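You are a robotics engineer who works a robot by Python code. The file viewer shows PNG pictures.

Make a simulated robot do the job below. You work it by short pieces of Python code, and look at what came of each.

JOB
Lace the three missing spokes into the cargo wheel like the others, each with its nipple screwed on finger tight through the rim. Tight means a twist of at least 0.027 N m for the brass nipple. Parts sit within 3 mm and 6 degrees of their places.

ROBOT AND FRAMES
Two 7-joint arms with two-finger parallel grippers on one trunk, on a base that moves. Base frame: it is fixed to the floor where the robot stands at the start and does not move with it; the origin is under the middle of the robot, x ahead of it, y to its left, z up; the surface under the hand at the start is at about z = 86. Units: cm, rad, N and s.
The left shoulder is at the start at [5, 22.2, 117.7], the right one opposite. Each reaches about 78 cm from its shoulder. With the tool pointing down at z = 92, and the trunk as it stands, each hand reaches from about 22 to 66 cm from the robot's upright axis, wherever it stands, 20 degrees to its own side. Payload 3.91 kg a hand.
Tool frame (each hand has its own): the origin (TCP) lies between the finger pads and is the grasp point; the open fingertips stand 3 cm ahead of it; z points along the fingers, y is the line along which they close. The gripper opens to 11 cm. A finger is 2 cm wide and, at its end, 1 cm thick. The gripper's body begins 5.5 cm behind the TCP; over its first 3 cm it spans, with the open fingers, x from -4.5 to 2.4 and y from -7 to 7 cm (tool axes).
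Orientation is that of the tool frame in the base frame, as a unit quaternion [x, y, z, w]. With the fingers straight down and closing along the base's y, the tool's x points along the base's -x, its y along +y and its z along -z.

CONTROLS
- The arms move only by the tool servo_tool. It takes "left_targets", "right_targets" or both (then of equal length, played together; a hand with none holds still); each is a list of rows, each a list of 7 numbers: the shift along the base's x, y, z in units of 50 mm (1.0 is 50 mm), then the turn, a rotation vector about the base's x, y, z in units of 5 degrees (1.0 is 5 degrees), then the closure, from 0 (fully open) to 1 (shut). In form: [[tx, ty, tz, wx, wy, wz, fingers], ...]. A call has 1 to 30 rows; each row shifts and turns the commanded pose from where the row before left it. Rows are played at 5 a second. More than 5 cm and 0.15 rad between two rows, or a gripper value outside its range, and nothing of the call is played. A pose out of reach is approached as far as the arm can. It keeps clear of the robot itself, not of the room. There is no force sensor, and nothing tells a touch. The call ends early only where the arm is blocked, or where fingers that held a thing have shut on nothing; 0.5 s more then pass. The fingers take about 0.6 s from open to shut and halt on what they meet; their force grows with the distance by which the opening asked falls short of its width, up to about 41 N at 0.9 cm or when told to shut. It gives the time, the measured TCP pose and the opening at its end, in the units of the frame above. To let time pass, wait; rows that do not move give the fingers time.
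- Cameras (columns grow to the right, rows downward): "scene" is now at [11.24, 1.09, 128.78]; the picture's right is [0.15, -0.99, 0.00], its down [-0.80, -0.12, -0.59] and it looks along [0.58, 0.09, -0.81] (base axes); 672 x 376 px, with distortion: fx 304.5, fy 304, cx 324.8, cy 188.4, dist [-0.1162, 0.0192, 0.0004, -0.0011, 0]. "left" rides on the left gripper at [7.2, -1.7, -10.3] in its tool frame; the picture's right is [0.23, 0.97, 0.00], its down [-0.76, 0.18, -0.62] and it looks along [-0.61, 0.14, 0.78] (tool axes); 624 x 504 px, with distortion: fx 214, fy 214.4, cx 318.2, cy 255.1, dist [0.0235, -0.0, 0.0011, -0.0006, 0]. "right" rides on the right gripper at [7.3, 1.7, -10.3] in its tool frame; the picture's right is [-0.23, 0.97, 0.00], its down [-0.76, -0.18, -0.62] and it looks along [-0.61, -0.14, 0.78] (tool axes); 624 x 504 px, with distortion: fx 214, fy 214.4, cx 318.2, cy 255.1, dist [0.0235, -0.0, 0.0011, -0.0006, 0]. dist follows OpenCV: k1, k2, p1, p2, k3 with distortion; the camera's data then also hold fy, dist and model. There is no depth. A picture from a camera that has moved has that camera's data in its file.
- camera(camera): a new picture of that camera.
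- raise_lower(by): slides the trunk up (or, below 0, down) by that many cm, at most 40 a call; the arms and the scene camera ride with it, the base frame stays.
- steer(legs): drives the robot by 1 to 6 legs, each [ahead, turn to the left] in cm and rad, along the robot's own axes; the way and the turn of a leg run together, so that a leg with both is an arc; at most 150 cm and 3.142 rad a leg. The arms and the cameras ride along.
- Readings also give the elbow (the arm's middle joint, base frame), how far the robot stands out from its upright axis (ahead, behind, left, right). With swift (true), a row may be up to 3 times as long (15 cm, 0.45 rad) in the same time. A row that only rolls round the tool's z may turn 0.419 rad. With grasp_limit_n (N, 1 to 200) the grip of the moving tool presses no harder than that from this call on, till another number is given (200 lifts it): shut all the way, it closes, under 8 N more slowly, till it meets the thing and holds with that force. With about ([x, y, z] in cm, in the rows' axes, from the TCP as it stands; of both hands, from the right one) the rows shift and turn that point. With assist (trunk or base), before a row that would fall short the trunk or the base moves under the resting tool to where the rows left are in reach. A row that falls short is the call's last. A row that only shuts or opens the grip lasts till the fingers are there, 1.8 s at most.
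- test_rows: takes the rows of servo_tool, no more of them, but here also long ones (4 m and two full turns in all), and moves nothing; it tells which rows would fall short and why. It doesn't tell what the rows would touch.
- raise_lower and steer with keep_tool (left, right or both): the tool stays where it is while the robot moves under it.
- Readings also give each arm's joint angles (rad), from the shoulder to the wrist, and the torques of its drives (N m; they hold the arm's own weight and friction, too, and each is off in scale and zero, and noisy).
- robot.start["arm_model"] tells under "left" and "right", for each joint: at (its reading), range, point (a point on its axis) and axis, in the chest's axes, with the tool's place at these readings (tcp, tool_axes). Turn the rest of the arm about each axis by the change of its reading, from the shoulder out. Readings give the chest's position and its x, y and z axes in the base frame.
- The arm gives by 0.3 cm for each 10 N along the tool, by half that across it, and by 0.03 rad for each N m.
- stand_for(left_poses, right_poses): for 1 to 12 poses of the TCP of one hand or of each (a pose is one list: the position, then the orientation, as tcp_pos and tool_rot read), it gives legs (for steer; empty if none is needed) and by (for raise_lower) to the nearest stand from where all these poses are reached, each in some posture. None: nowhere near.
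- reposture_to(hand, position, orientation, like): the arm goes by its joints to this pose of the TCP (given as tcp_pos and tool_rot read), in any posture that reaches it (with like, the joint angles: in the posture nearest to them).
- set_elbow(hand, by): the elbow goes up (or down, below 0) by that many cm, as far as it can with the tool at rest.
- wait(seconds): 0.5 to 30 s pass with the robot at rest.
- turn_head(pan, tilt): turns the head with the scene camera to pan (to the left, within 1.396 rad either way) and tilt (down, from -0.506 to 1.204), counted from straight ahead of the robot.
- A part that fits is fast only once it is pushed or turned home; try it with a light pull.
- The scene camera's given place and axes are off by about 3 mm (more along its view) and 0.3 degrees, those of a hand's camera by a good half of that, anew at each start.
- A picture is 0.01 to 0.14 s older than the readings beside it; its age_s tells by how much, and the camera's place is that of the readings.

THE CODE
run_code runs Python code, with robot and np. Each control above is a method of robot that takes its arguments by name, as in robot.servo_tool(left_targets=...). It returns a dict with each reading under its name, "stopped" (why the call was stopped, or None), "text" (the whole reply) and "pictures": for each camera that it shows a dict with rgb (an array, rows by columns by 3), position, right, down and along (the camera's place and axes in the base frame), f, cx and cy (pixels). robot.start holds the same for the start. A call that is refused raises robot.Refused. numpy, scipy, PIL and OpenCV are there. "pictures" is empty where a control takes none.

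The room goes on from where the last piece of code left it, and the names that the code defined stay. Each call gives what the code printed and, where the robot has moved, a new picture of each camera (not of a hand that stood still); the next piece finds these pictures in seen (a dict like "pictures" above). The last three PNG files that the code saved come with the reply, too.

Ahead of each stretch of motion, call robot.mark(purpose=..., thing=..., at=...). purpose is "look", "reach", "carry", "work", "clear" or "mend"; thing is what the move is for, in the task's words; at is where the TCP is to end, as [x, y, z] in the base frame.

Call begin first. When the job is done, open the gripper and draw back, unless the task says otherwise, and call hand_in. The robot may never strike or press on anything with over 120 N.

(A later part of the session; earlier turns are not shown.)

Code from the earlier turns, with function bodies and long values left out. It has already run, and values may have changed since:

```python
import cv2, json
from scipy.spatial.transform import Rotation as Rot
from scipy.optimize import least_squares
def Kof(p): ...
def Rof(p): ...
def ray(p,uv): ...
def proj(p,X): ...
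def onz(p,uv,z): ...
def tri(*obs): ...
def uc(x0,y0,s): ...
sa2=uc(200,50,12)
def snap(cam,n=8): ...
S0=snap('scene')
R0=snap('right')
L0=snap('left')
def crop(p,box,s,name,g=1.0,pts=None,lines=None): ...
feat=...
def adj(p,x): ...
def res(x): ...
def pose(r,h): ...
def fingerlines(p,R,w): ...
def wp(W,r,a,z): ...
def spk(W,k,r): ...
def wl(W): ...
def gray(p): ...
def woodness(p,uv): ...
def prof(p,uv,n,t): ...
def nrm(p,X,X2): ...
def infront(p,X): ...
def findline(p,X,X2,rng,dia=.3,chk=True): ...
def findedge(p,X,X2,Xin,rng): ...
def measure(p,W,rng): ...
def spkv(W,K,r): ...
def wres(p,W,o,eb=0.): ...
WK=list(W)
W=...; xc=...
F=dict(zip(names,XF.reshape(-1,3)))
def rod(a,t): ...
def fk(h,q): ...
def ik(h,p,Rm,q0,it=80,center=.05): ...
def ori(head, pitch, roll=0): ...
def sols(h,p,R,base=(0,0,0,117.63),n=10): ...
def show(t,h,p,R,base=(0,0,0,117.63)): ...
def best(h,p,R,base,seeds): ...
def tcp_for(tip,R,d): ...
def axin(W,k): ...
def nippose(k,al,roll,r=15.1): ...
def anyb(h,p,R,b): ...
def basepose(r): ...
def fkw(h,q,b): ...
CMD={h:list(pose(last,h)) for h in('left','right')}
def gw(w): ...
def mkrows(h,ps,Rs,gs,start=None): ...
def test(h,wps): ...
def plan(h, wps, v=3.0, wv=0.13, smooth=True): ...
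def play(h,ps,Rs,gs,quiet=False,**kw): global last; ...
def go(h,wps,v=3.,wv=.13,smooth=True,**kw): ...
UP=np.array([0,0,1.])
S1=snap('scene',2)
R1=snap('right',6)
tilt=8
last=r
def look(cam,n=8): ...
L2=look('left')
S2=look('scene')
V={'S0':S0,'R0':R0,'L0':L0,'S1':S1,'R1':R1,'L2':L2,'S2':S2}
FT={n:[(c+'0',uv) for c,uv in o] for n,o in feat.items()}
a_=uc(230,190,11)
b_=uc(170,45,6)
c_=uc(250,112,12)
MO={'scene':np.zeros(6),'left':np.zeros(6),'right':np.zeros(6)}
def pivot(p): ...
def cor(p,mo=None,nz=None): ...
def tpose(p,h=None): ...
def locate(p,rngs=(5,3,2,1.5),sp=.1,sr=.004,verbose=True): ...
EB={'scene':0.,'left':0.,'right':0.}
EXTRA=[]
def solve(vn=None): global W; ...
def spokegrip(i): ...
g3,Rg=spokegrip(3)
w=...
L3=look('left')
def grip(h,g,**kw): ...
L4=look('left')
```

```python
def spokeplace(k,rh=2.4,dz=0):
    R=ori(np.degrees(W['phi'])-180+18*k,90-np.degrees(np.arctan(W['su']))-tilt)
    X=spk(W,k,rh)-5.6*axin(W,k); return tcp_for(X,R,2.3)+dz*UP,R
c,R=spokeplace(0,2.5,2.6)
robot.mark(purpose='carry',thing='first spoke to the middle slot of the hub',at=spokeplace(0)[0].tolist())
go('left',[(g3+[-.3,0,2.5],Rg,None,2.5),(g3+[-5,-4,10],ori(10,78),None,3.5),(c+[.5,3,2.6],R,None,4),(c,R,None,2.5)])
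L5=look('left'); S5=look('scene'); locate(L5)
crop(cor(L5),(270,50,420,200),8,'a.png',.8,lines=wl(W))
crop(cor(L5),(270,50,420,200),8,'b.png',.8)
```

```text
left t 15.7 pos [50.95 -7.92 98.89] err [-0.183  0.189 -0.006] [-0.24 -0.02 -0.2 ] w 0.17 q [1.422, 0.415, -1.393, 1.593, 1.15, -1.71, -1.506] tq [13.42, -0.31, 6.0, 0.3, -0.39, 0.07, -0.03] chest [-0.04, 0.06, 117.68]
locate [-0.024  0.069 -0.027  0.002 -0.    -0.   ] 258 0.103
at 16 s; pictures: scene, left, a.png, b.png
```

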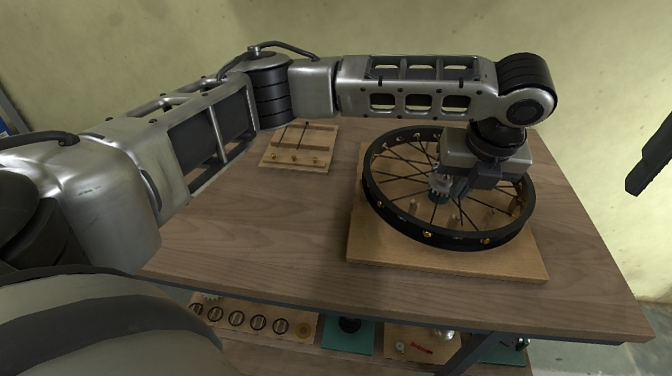

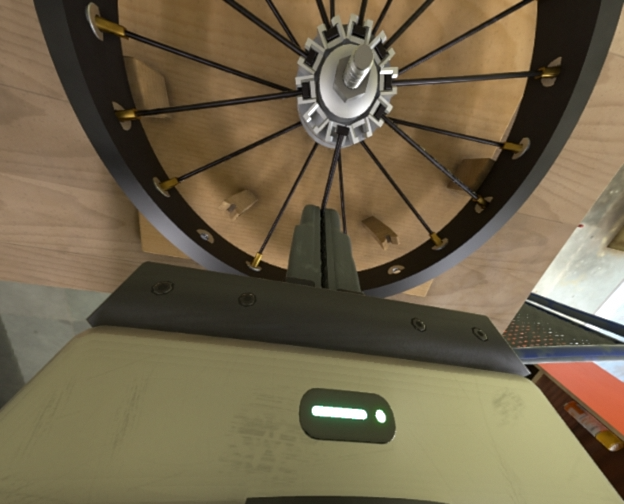

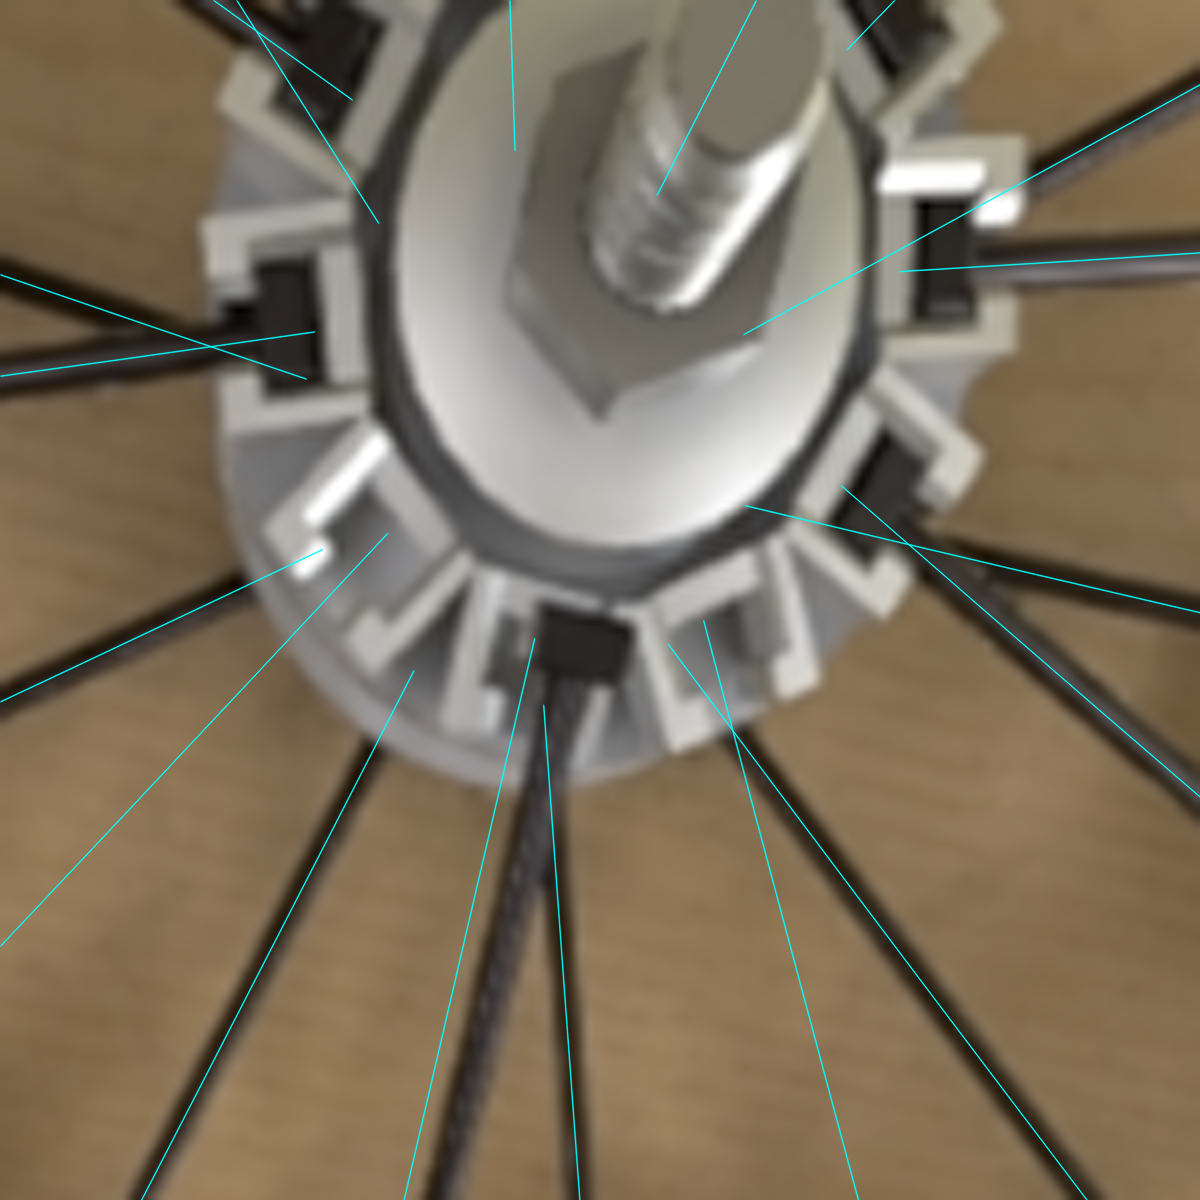

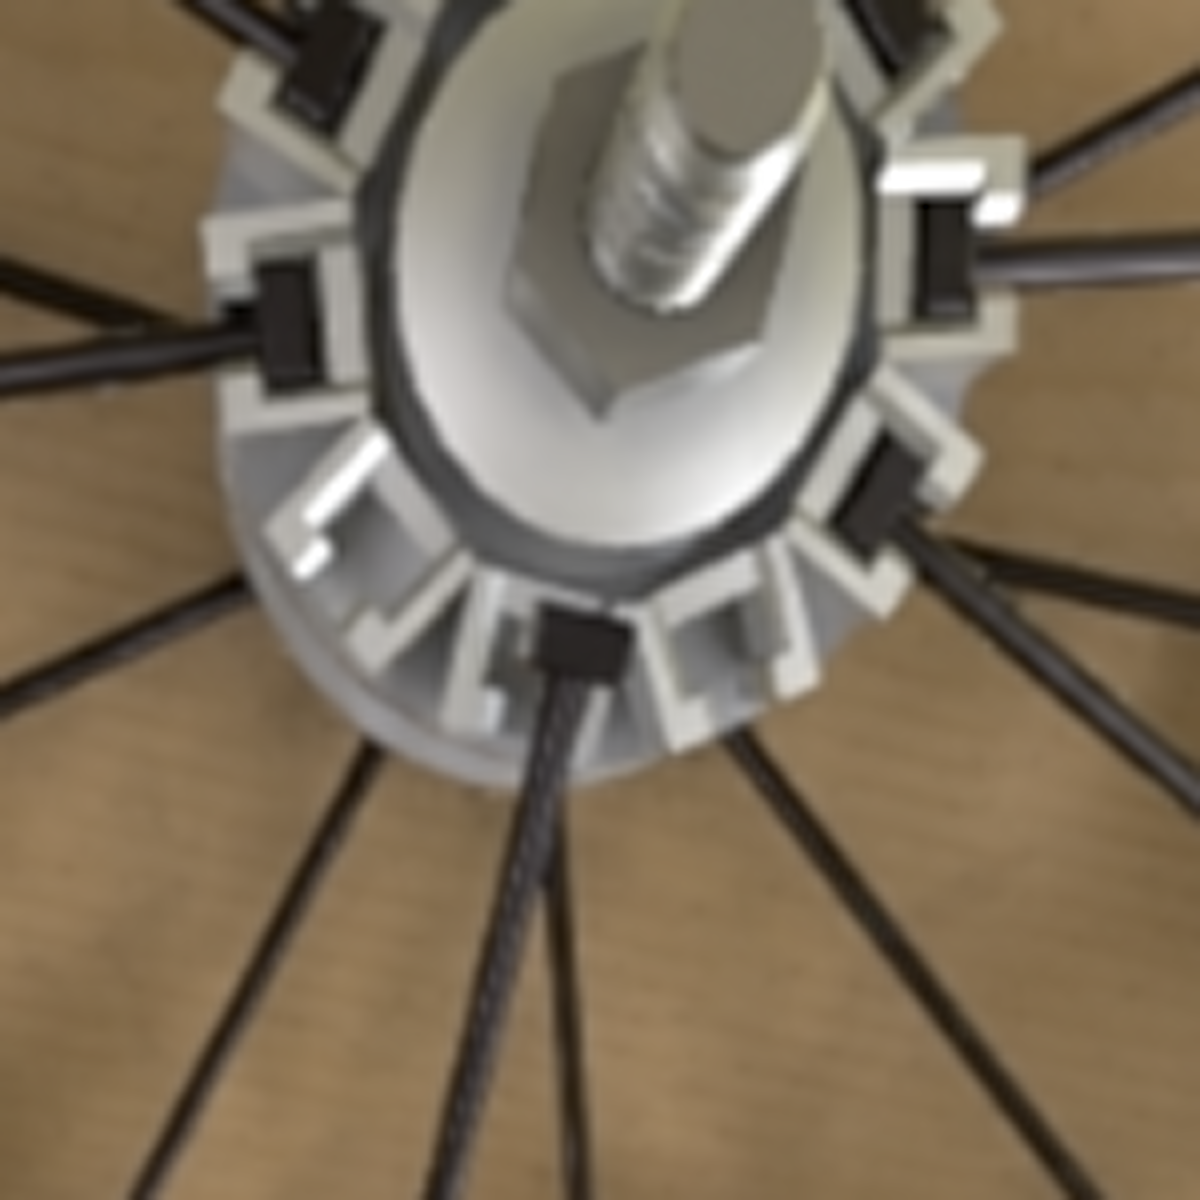

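```python
V['L5']=L5; V['L3']=L3
f_=uc(200,20,4)
FT['h2'].append(('L3',f_(142,327))); FT['h3'].append(('L3',f_(561,441))); FT['y3'].append(('L3',f_(776,273)))
locate(L3,rngs=(3,2))
solve()
q=cor(L5); g_=uc(270,50,8)
def pol(X):
    d=np.array(X)[:2]-[W['cx'],W['cy']]; return np.array([np.hypot(*d),((np.degrees(np.arctan2(d[1],d[0])-W['phi'])+180)%360-180)/18,X[2]])
for uv in[(289,326),(944,260),(879,495),(330,70)]: print([pol(onz(q,g_(*uv),z)) for z in(W['zu']-.37,W['zu'])])
crop(q,(140,160,290,280),8,'a.png',.6)
crop(q,(350,150,510,290),8,'b.png',.6)
crop(cor(S2)|{'f32':S5['f32']},(405,160,505,255),12,'c.png',.6,lines=[spk(W,0,np.linspace(2.5,14.5,5))])
```

```text
locate [ 0.098 -0.054  0.062  0.001  0.002 -0.002] 27 0.107
{'cx': 59.7119, 'cy': -6.6324, 'phi': 3.3154, 'zu': 95.2636, 'su': 0.1473, 'zl': 90.52, 'sl': -0.1477, 'ri': 14.5441, 'ro': 15.793, 'zt': 94.7162, 'zb': 91.1153}
sd [0.053 0.052 0.001 0.113 0.002 0.115 0.002 0.024 0.026 0.113 0.114]
{'scene': array([ 0.327,  0.109,  0.281, -0.003,  0.005,  0.001]), 'left': array([ 0.029, -0.044,  0.172, -0.003,  0.   , -0.001]), 'right': array([ 0.078,  0.181, -0.208, -0.003,  0.002,  0.002])} {'scene': np.float64(-0.0847802769243299), 'left': np.float64(-0.2164752323035393), 'right': np.float64(-0.2402315592257372)}
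sd [0.082 0.091 0.11  0.001 0.002 0.002 0.045 0.075 0.094 0.001 0.001 0.001 0.079 0.091 0.103 0.002 0.002 0.002]
{'S0': [-0.006, 0.012, 0.015, -0.0, -0.0, -0.0], 'R0': [-0.042, 0.003, 0.061, 0.002, -0.001, -0.0], 'L0': [-0.01, 0.011, 0.027, 0.001, 0.0, 0.0], 'S1': [0.007, -0.016, -0.006, -0.0, 0.0, 0.0], 'R1': [0.046, -0.009, -0.025, -0.001, -0.0, -0.0], 'L2': [-0.021, -0.003, -0.053, 0.0, 0.002, 0.0], 'S2': [0.013, -0.004, -0.018, -0.0, 0.0, -0.0], 'L5': [-0.025, 0.032, -0.032, 0.001, -0.0, 0.0], 'L3': [0.038, -0.024, 0.032, -0.0, 0.001, 0.0]}
[array([ 2.386, -4.082, 94.894]), array([ 2.402, -3.957, 95.264])]
[array([ 2.557,  6.065, 94.894]), array([ 2.424,  5.946, 95.264])]
[array([ 2.509,  4.155, 94.894]), array([ 2.443,  4.002, 95.264])]
[array([ 2.424, -6.096, 94.894]), array([ 2.371, -5.938, 95.264])]
at 16 s; pictures: a.png, b.png, c.png
```

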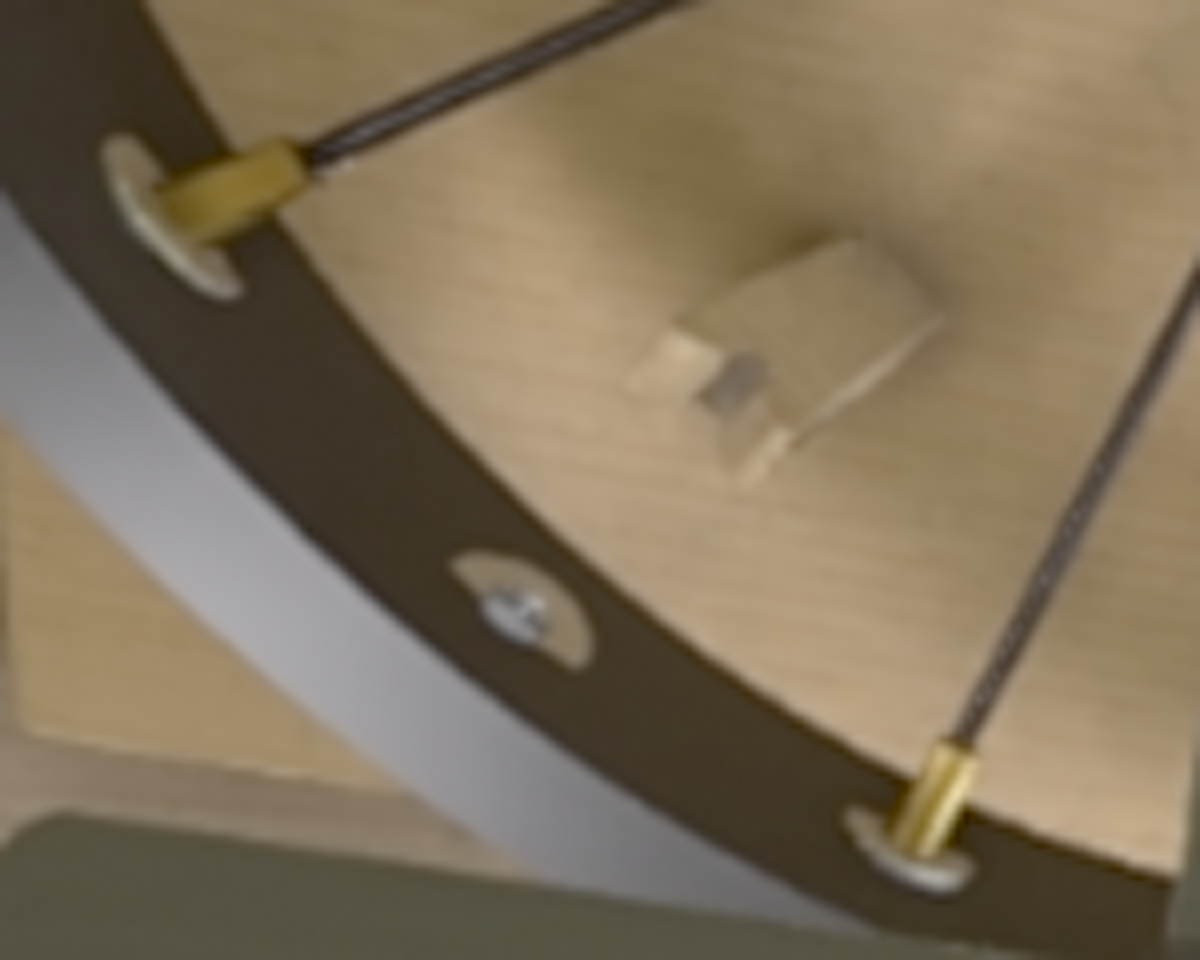

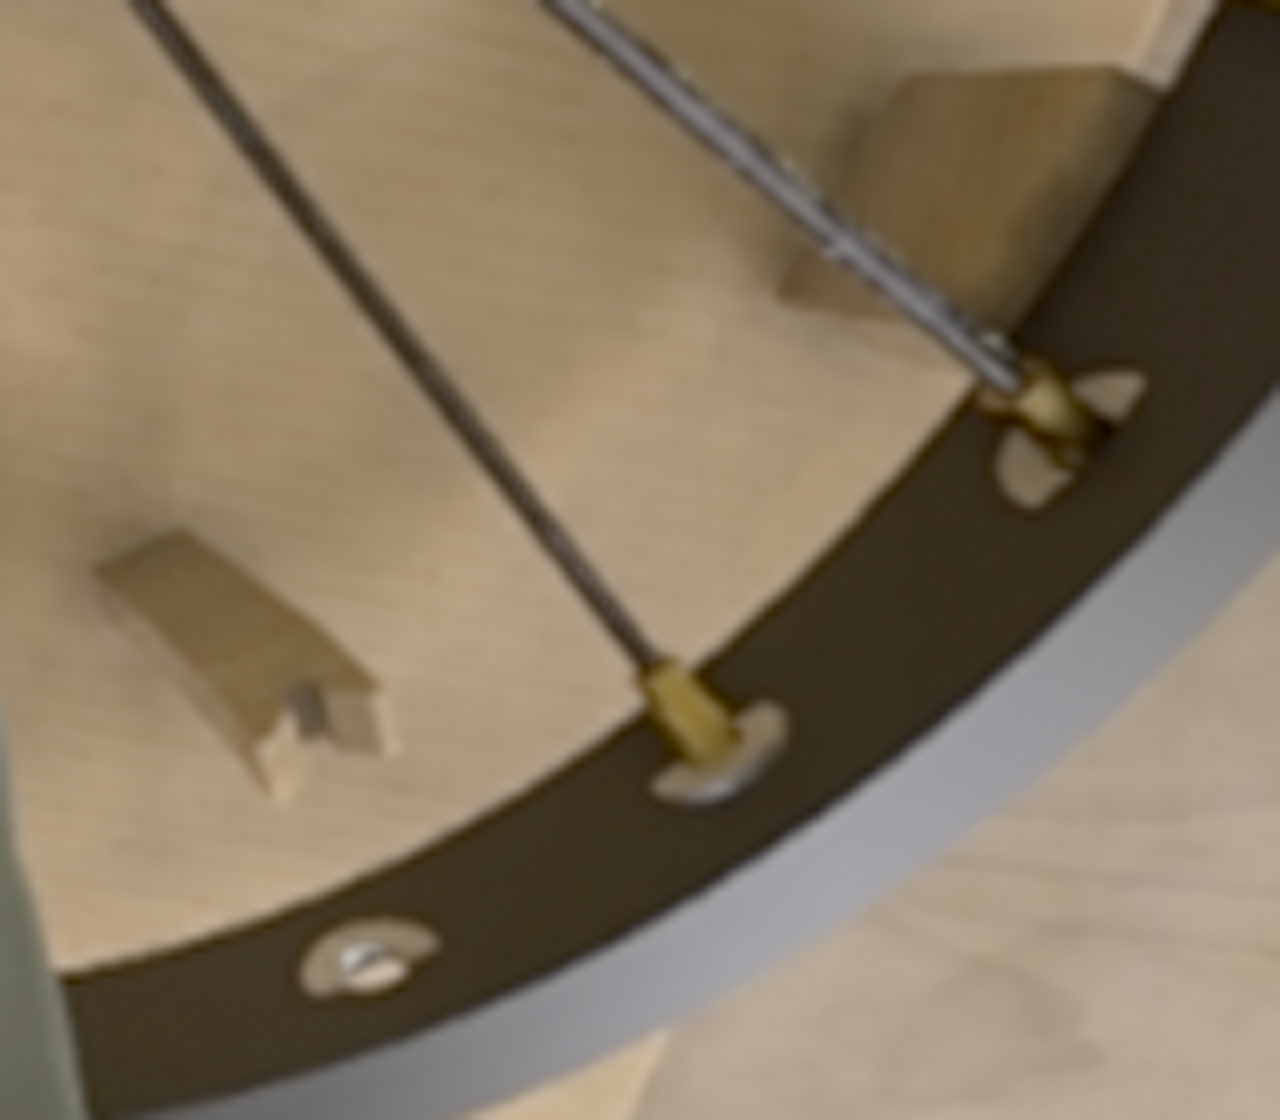

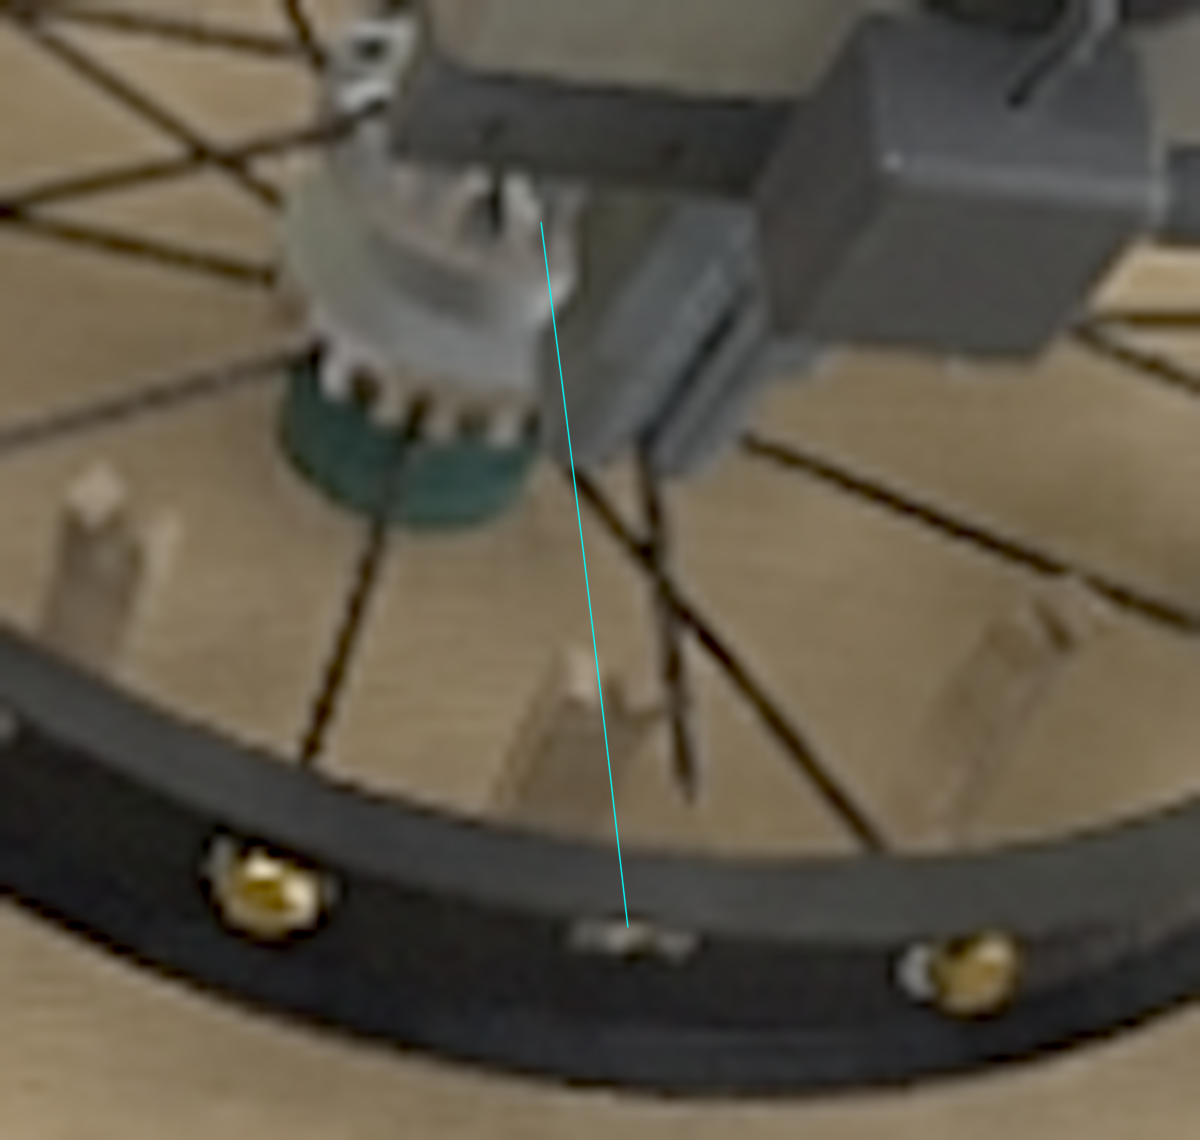

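```python
def loc(k,X):
    # (radius, lateral, height over the spoke's line) for slot k
    X=np.atleast_2d(X); a=W['phi']+k*np.pi/10; d=X[:,:2]-[W['cx'],W['cy']]; r=d@[np.cos(a),np.sin(a)]
    return np.c_[r,d@[-np.sin(a),np.cos(a)],X[:,2]-(W['zu']-W['su']*r)]
def unloc(k,r,l,h):
    a=W['phi']+k*np.pi/10; return spk(W,k,r)+l*np.array([-np.sin(a),np.cos(a),0])+h*UP
def headpix(p,uv0=(342.3,130.1)):
    g=gray(p); x0,y0=int(uv0[0])-10,int(uv0[1])-8; a=cv2.resize(g[y0:y0+17,x0:x0+21],None,fx=8,fy=8,interpolation=cv2.INTER_CUBIC)
    m=(a<a.min()+.4*(np.median(a)-a.min())).astype(np.uint8); m=cv2.morphologyEx(m,cv2.MORPH_OPEN,cv2.getStructuringElement(cv2.MORPH_ELLIPSE,(55,55)))
    yy,xx=np.nonzero(m); return np.array([x0+(xx.mean()+.5)/8-.5,y0+(yy.mean()+.5)/8-.5])
def heldspoke(p,z):
    q=cor(p); t,R=tpose(p); uv=headpix(p); H=onz(q,uv,z)
    d=R.apply([1,0,0]); d[2]=0; d/=np.linalg.norm(d); s=np.arange(1.,4.,.15); X=H-s[:,None]*d
    o,n,ok=findline(q,X,X-.1*d,4,chk=False); Y=np.array([onz(q,u,z) for u in o]); Yt=R.inv().apply(Y-t)
    Ht=R.inv().apply(H-t); print('head px',uv,'tool',Ht,'shaft y',np.polyfit(Yt[:,0],Yt[:,1],1))
    dt=R.inv().apply(d); dt[1]=0; return Ht,Ht-12.1*dt
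L4['nz']=L3['nz']; print([F[n] for n in('h1','h2','h3','t1','t2','t3')])
Ht,Tt=heldspoke(L4,F['h3'][2])
t,R=tpose(L5); print(loc(0,t+R.apply([Ht,Tt])))
S5['nz']=S2['nz']; locate(S5); print(proj(cor(S5),t+R.apply(Tt)),uc(405,160,12)(691,802))
a_=uc(140,160,8); b_=uc(350,150,8)
def onr(q,uv,k,r):
    o,d=ray(q,uv); r0=loc(k,o)[0,0]; r1=loc(k,o+d)[0,0]; return o+d*(r-r0)/(r1-r0)
print('holes',loc(-2,onr(q,a_(515,617),-2,14.54)),loc(2,onr(q,b_(375,968),2,14.54)))
print('hole w',loc(2,onr(q,b_(340,970),2,14.54)),loc(2,onr(q,b_(411,964),2,14.54)))
for z in(93.3,93.5): print('fork floor',loc(-2,onz(q,a_(734,385),z)),loc(2,onz(q,b_(310,712),z)))
```

```text
[array([75.31 , 32.877, 88.335]), array([76.172, 28.158, 88.337]), array([77.118, 22.851, 88.384]), array([63.328, 30.66 , 88.423]), array([64.2 , 25.97, 88.39]), array([65.194, 20.75 , 88.436])]
head px [341.728 130.637] tool [5.547 0.083 3.036] shaft y [0.001 0.056]
[[ 2.694 -0.168  2.645]
 [14.656 -0.215  2.589]]
locate [ 0.013 -0.031 -0.034  0.    -0.    -0.   ] 291 0.079
[[461.005 226.276]] (462.0833333333333, 226.33333333333331)
holes [[14.54   0.007  0.093]] [[14.54   0.012  0.058]]
hole w [[14.54  -0.324 -0.174]] [[14.54   0.365  0.254]]
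fork floor [[11.077 -0.05  -0.332]] [[11.106  0.163 -0.328]]
fork floor [[11.004 -0.034 -0.143]] [[11.01   0.113 -0.142]]
at 16 s; pictures: none, as the robot has not moved
```

```python
def rot2(a,b):
    a=a/np.linalg.norm(a); b=b/np.linalg.norm(b); v=np.cross(a,b); s=np.linalg.norm(v)
    return Rot.from_rotvec(v/(s+1e-12)*np.arctan2(s,a@b))
def spoketarget(p,k,hd,tp):
    t,R=tpose(p); H,T=t+R.apply([Ht,Tt]); H2=unloc(k,*hd); T2=unloc(k,hd[0]+11.95,*tp)
    D=rot2(T-H,T2-H2); t2=H2+D.apply(t-H); c,Rc=p['cmd']['left']
    return c+(t2-t),D*Rc
w1=spoketarget(L5,0,(2.40,0,2.3),(-.04,2.0)); w2=spoketarget(L5,0,(2.40,0,1.25),(-.04,.75))
go('left',[w1+(None,.4),w2+(None,.5)])
L6=look('left'); S6=look('scene'); locate(L6); S6['nz']=S5['nz']; locate(S6)
def spokestate(p,s,k):
    t,R=tpose(p); H,T=t+R.apply([Ht,Tt]); print(loc(k,[H,T]),'head px',headpix(p))
    X=T+(H-T)*np.linspace(.08,.38,12)[:,None]; o,n,ok=findline(cor(s),X,X+.01*(H-T),2.5); print('scene px off',((o-proj(cor(s),X))*n).sum(1)[ok],n[0])
    crop(cor(p),(290,80,400,190),10,'a.png',.8,lines=[spk(W,k,np.linspace(2.36,14.3,9))])
    u=proj(cor(s),spk(W,k,10))[0].astype(int); crop(cor(s),(u[0]-45,u[1]-40,u[0]+45,u[1]+35),12,'b.png',.6,pts=[T,spk(W,k,14.3),spk(W,k,11)])
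spokestate(L6,S6,0)
```

```text
left t 17.4 pos [51.38 -8.2  97.35] err [-0.028  0.035  0.029] [ 0.19 -0.12 -0.26] w 0.17 q [1.403, 0.403, -1.426, 1.587, 1.094, -1.686, -1.496] tq [13.1, 0.89, 6.5, 0.72, -0.43, 0.03, 0.0] chest [-0.04, 0.05, 117.68]
locate [ 0.051 -0.143 -0.04   0.002  0.    -0.001] 245 0.108
locate [-0.01  -0.007 -0.085 -0.001 -0.001 -0.   ] 260 0.083
[[ 2.227  0.366  1.269]
 [14.109  0.288  0.737]] head px [342.132 130.285]
scene px off [-0.8 -0.7 -0.8  0.3] [ 0.995 -0.099]
at 17 s; pictures: scene, left, a.png, b.png
```

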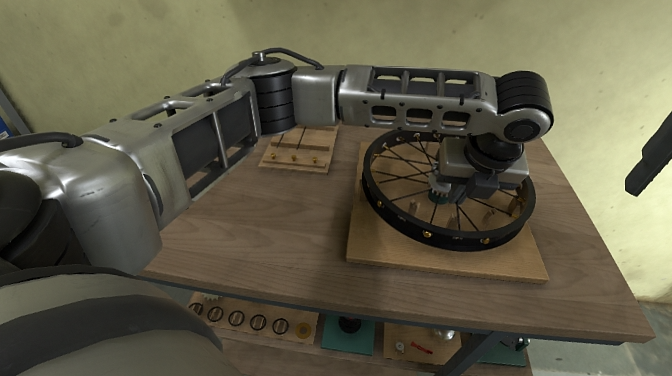

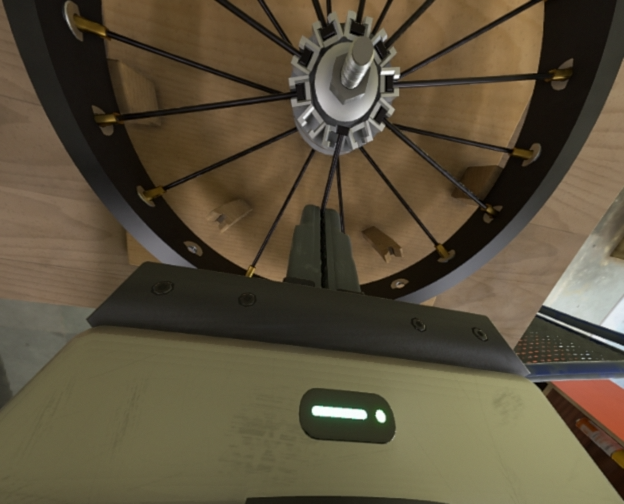

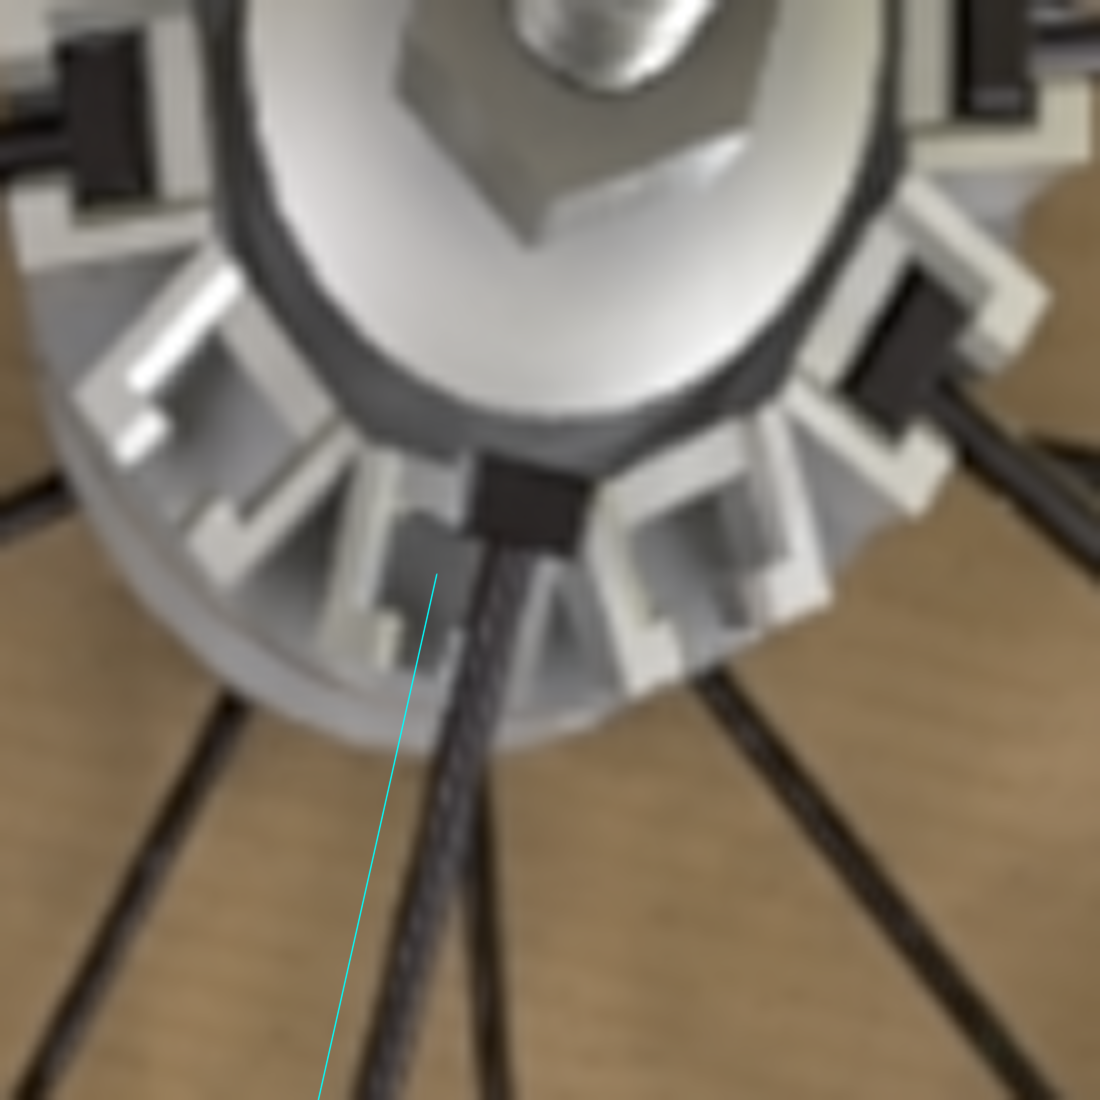

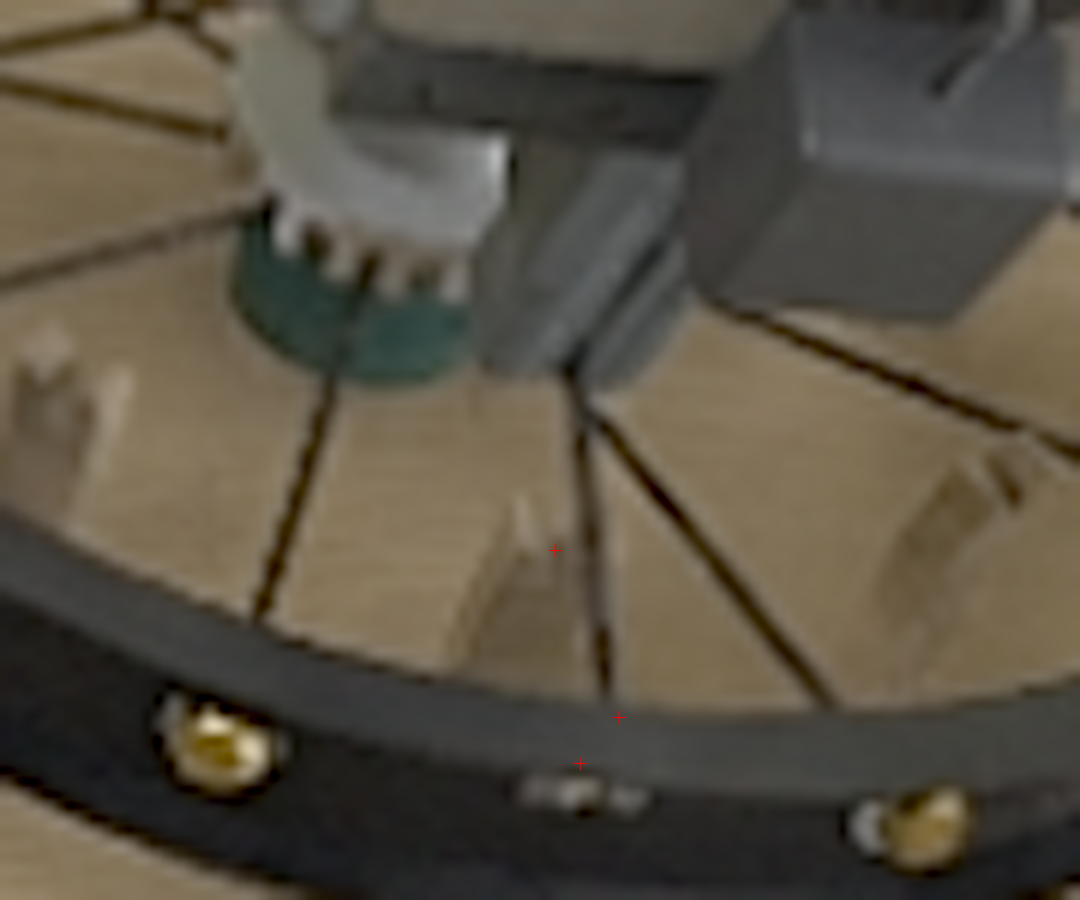

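```python
w2=spoketarget(L6,0,(2.42,0.03,1.05),(.08,.55))
go('left',[w2+(None,.25)],smooth=False)
L7=look('left'); S7=look('scene'); locate(L7); S7['nz']=S5['nz']; locate(S7)
spokestate(L7,S7,0); print(tpose(L7)[0]-CMD['left'][0])
```

```text
left t 18.1 pos [51.19 -7.95 97.23] err [0.017 0.048 0.139] [-0.07  0.04  0.02] w 0.17 q [1.396, 0.417, -1.421, 1.604, 1.096, -1.686, -1.477] tq [12.82, 0.75, 7.12, 0.05, -0.29, -0.1, 0.03] chest [-0.04, 0.05, 117.68]
locate [ 0.07   0.024 -0.104  0.001 -0.003 -0.   ] 244 0.103
locate [ 0.006 -0.012 -0.06  -0.    -0.001 -0.   ] 261 0.08
[[ 2.326 -0.162  1.077]
 [14.216 -0.038  0.591]] head px [341.976 130.617]
scene px off [-0.4  0.   0.   0.   0. ] [ 0.994 -0.113]
[0.087 0.072 0.035]
at 18 s; pictures: scene, left, a.png, b.png
```

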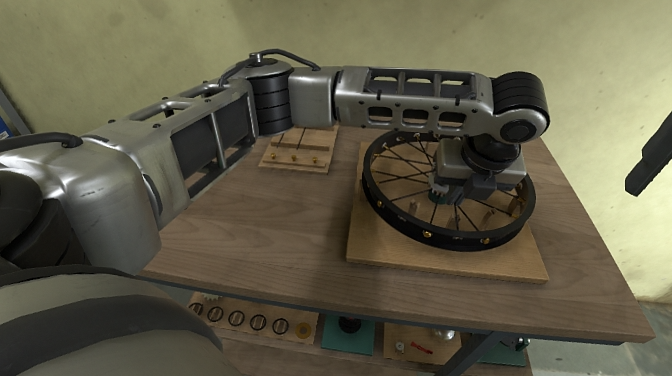

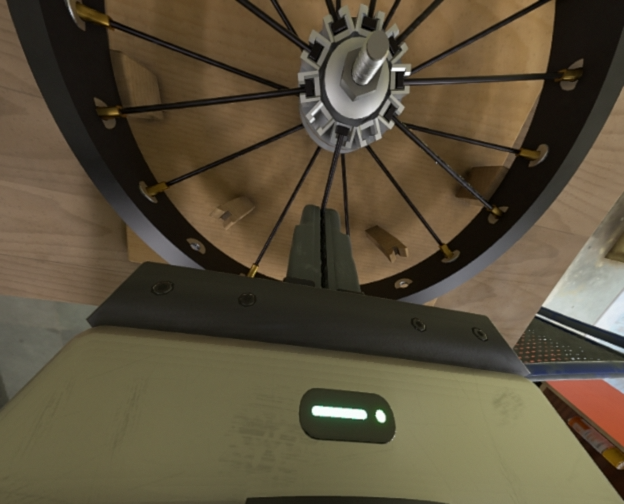

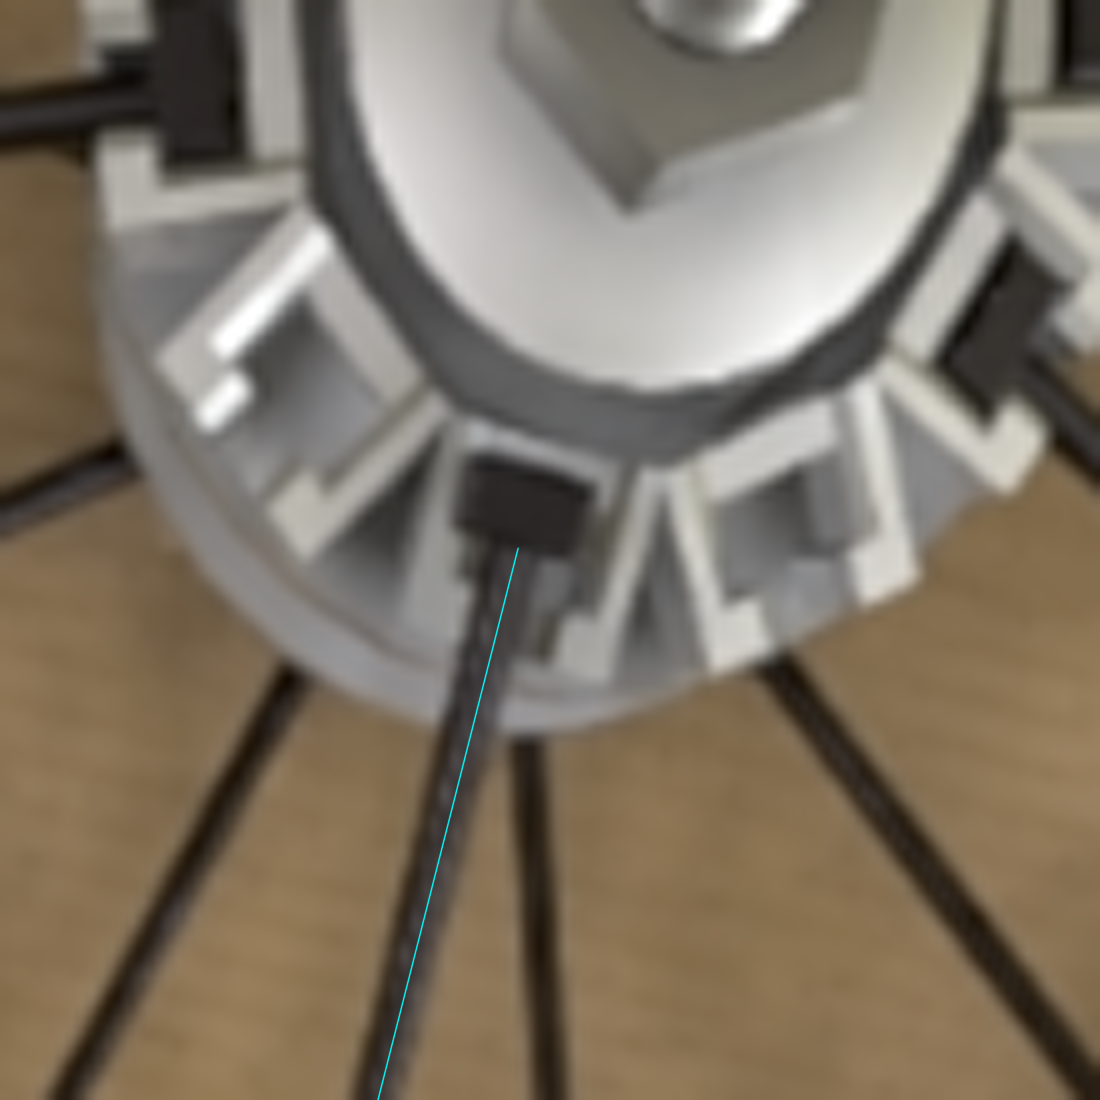

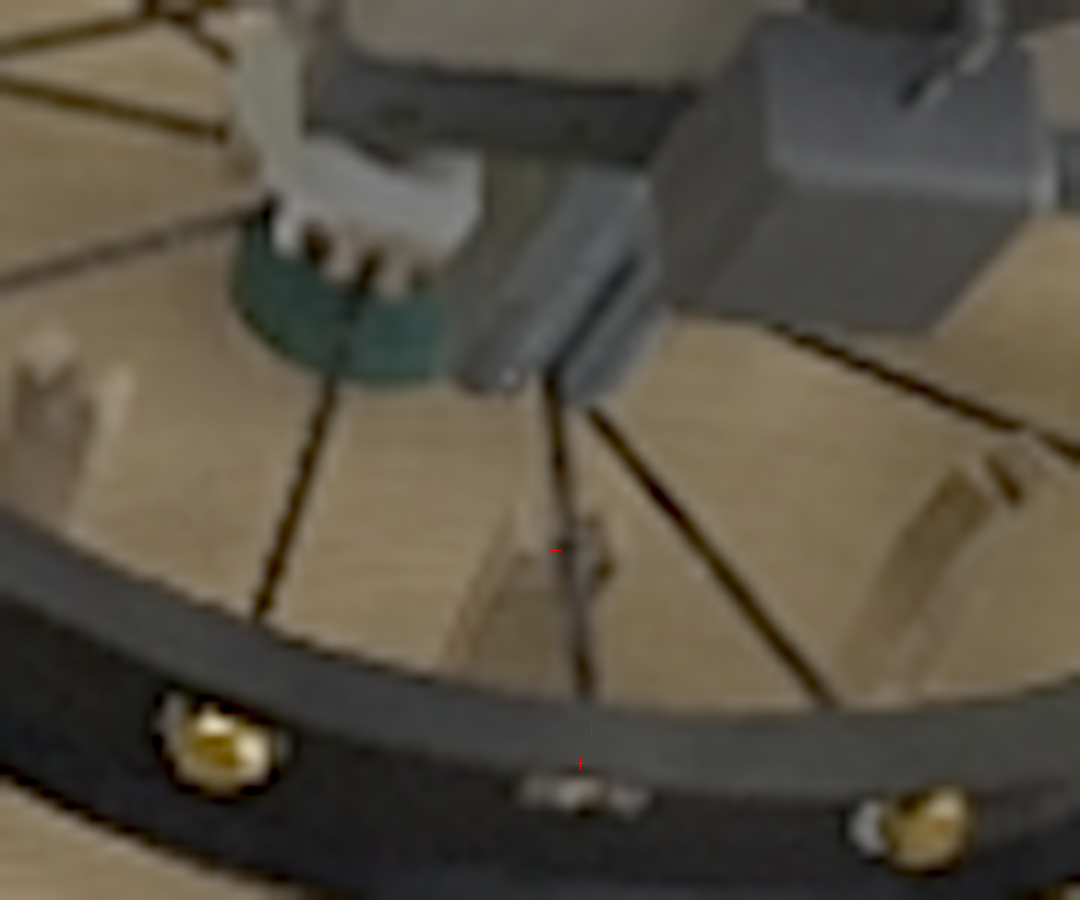

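```python
def bias(ps):
    return np.mean([tpose(p)[0]-p['cmd'][p['cam']][0] for p in ps],0),Rot.from_rotvec(np.mean([(tpose(p)[1]*p['cmd'][p['cam']][1].inv()).as_rotvec() for p in ps],0))
def spokeabs(k,hd,tp,B):
    R=spokeplace(k)[1]; H,T=R.apply([Ht,Tt]); H2=unloc(k,*hd); T2=unloc(k,hd[0]+11.95,*tp)
    D=rot2(T-H,T2-H2); return H2-D.apply(H)-B[0],B[1].inv()*D*R
B=bias([L6,L7]); print(B[0],B[1].as_rotvec(degrees=True))
w2=spokeabs(0,(2.42,0,.55),(0,.25),B); print(w2[0]-CMD['left'][0])
go('left',[w2+(None,.2)],smooth=False)
L8=look('left'); S8=look('scene'); locate(L8); S8['nz']=S5['nz']; locate(S8)
spokestate(L8,S8,0); print(tpose(L8)[0]-CMD['left'][0])
```

```text
[ 0.055 -0.018  0.012] [ 0.145 -0.12  -0.153]
[-0.024 -0.025 -0.423]
left t 19.2 pos [51.15 -8.07 96.75] err [ 0.001 -0.047  0.082] [-0.01 -0.38  0.08] w 0.17 q [1.388, 0.415, -1.422, 1.595, 1.094, -1.674, -1.489] tq [12.93, 0.38, 6.22, 0.52, -0.38, -0.09, 0.05] chest [-0.04, 0.04, 117.68]
locate [ 0.043 -0.099 -0.006 -0.001  0.001 -0.   ] 229 0.098
locate [-0.003 -0.008 -0.058 -0.001 -0.001  0.   ] 263 0.078
code22:11: RuntimeWarning: Mean of empty slice.
  yy,xx=np.nonzero(m); return np.array([x0+(xx.mean()+.5)/8-.5,y0+(yy.mean()+.5)/8-.5])
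numpy/_core/_methods.py:144: RuntimeWarning: invalid value encountered in scalar divide
  ret = ret.dtype.type(ret / rcount)
[[ 2.449  0.104  0.639]
 [14.366  0.161  0.3  ]] head px [nan nan]
scene px off [-2.1 -1.  -1.4 -1.3 -1.3] [ 0.994 -0.113]
[ 0.044 -0.145  0.076]
at 19 s; pictures: scene, left, a.png, b.png
```

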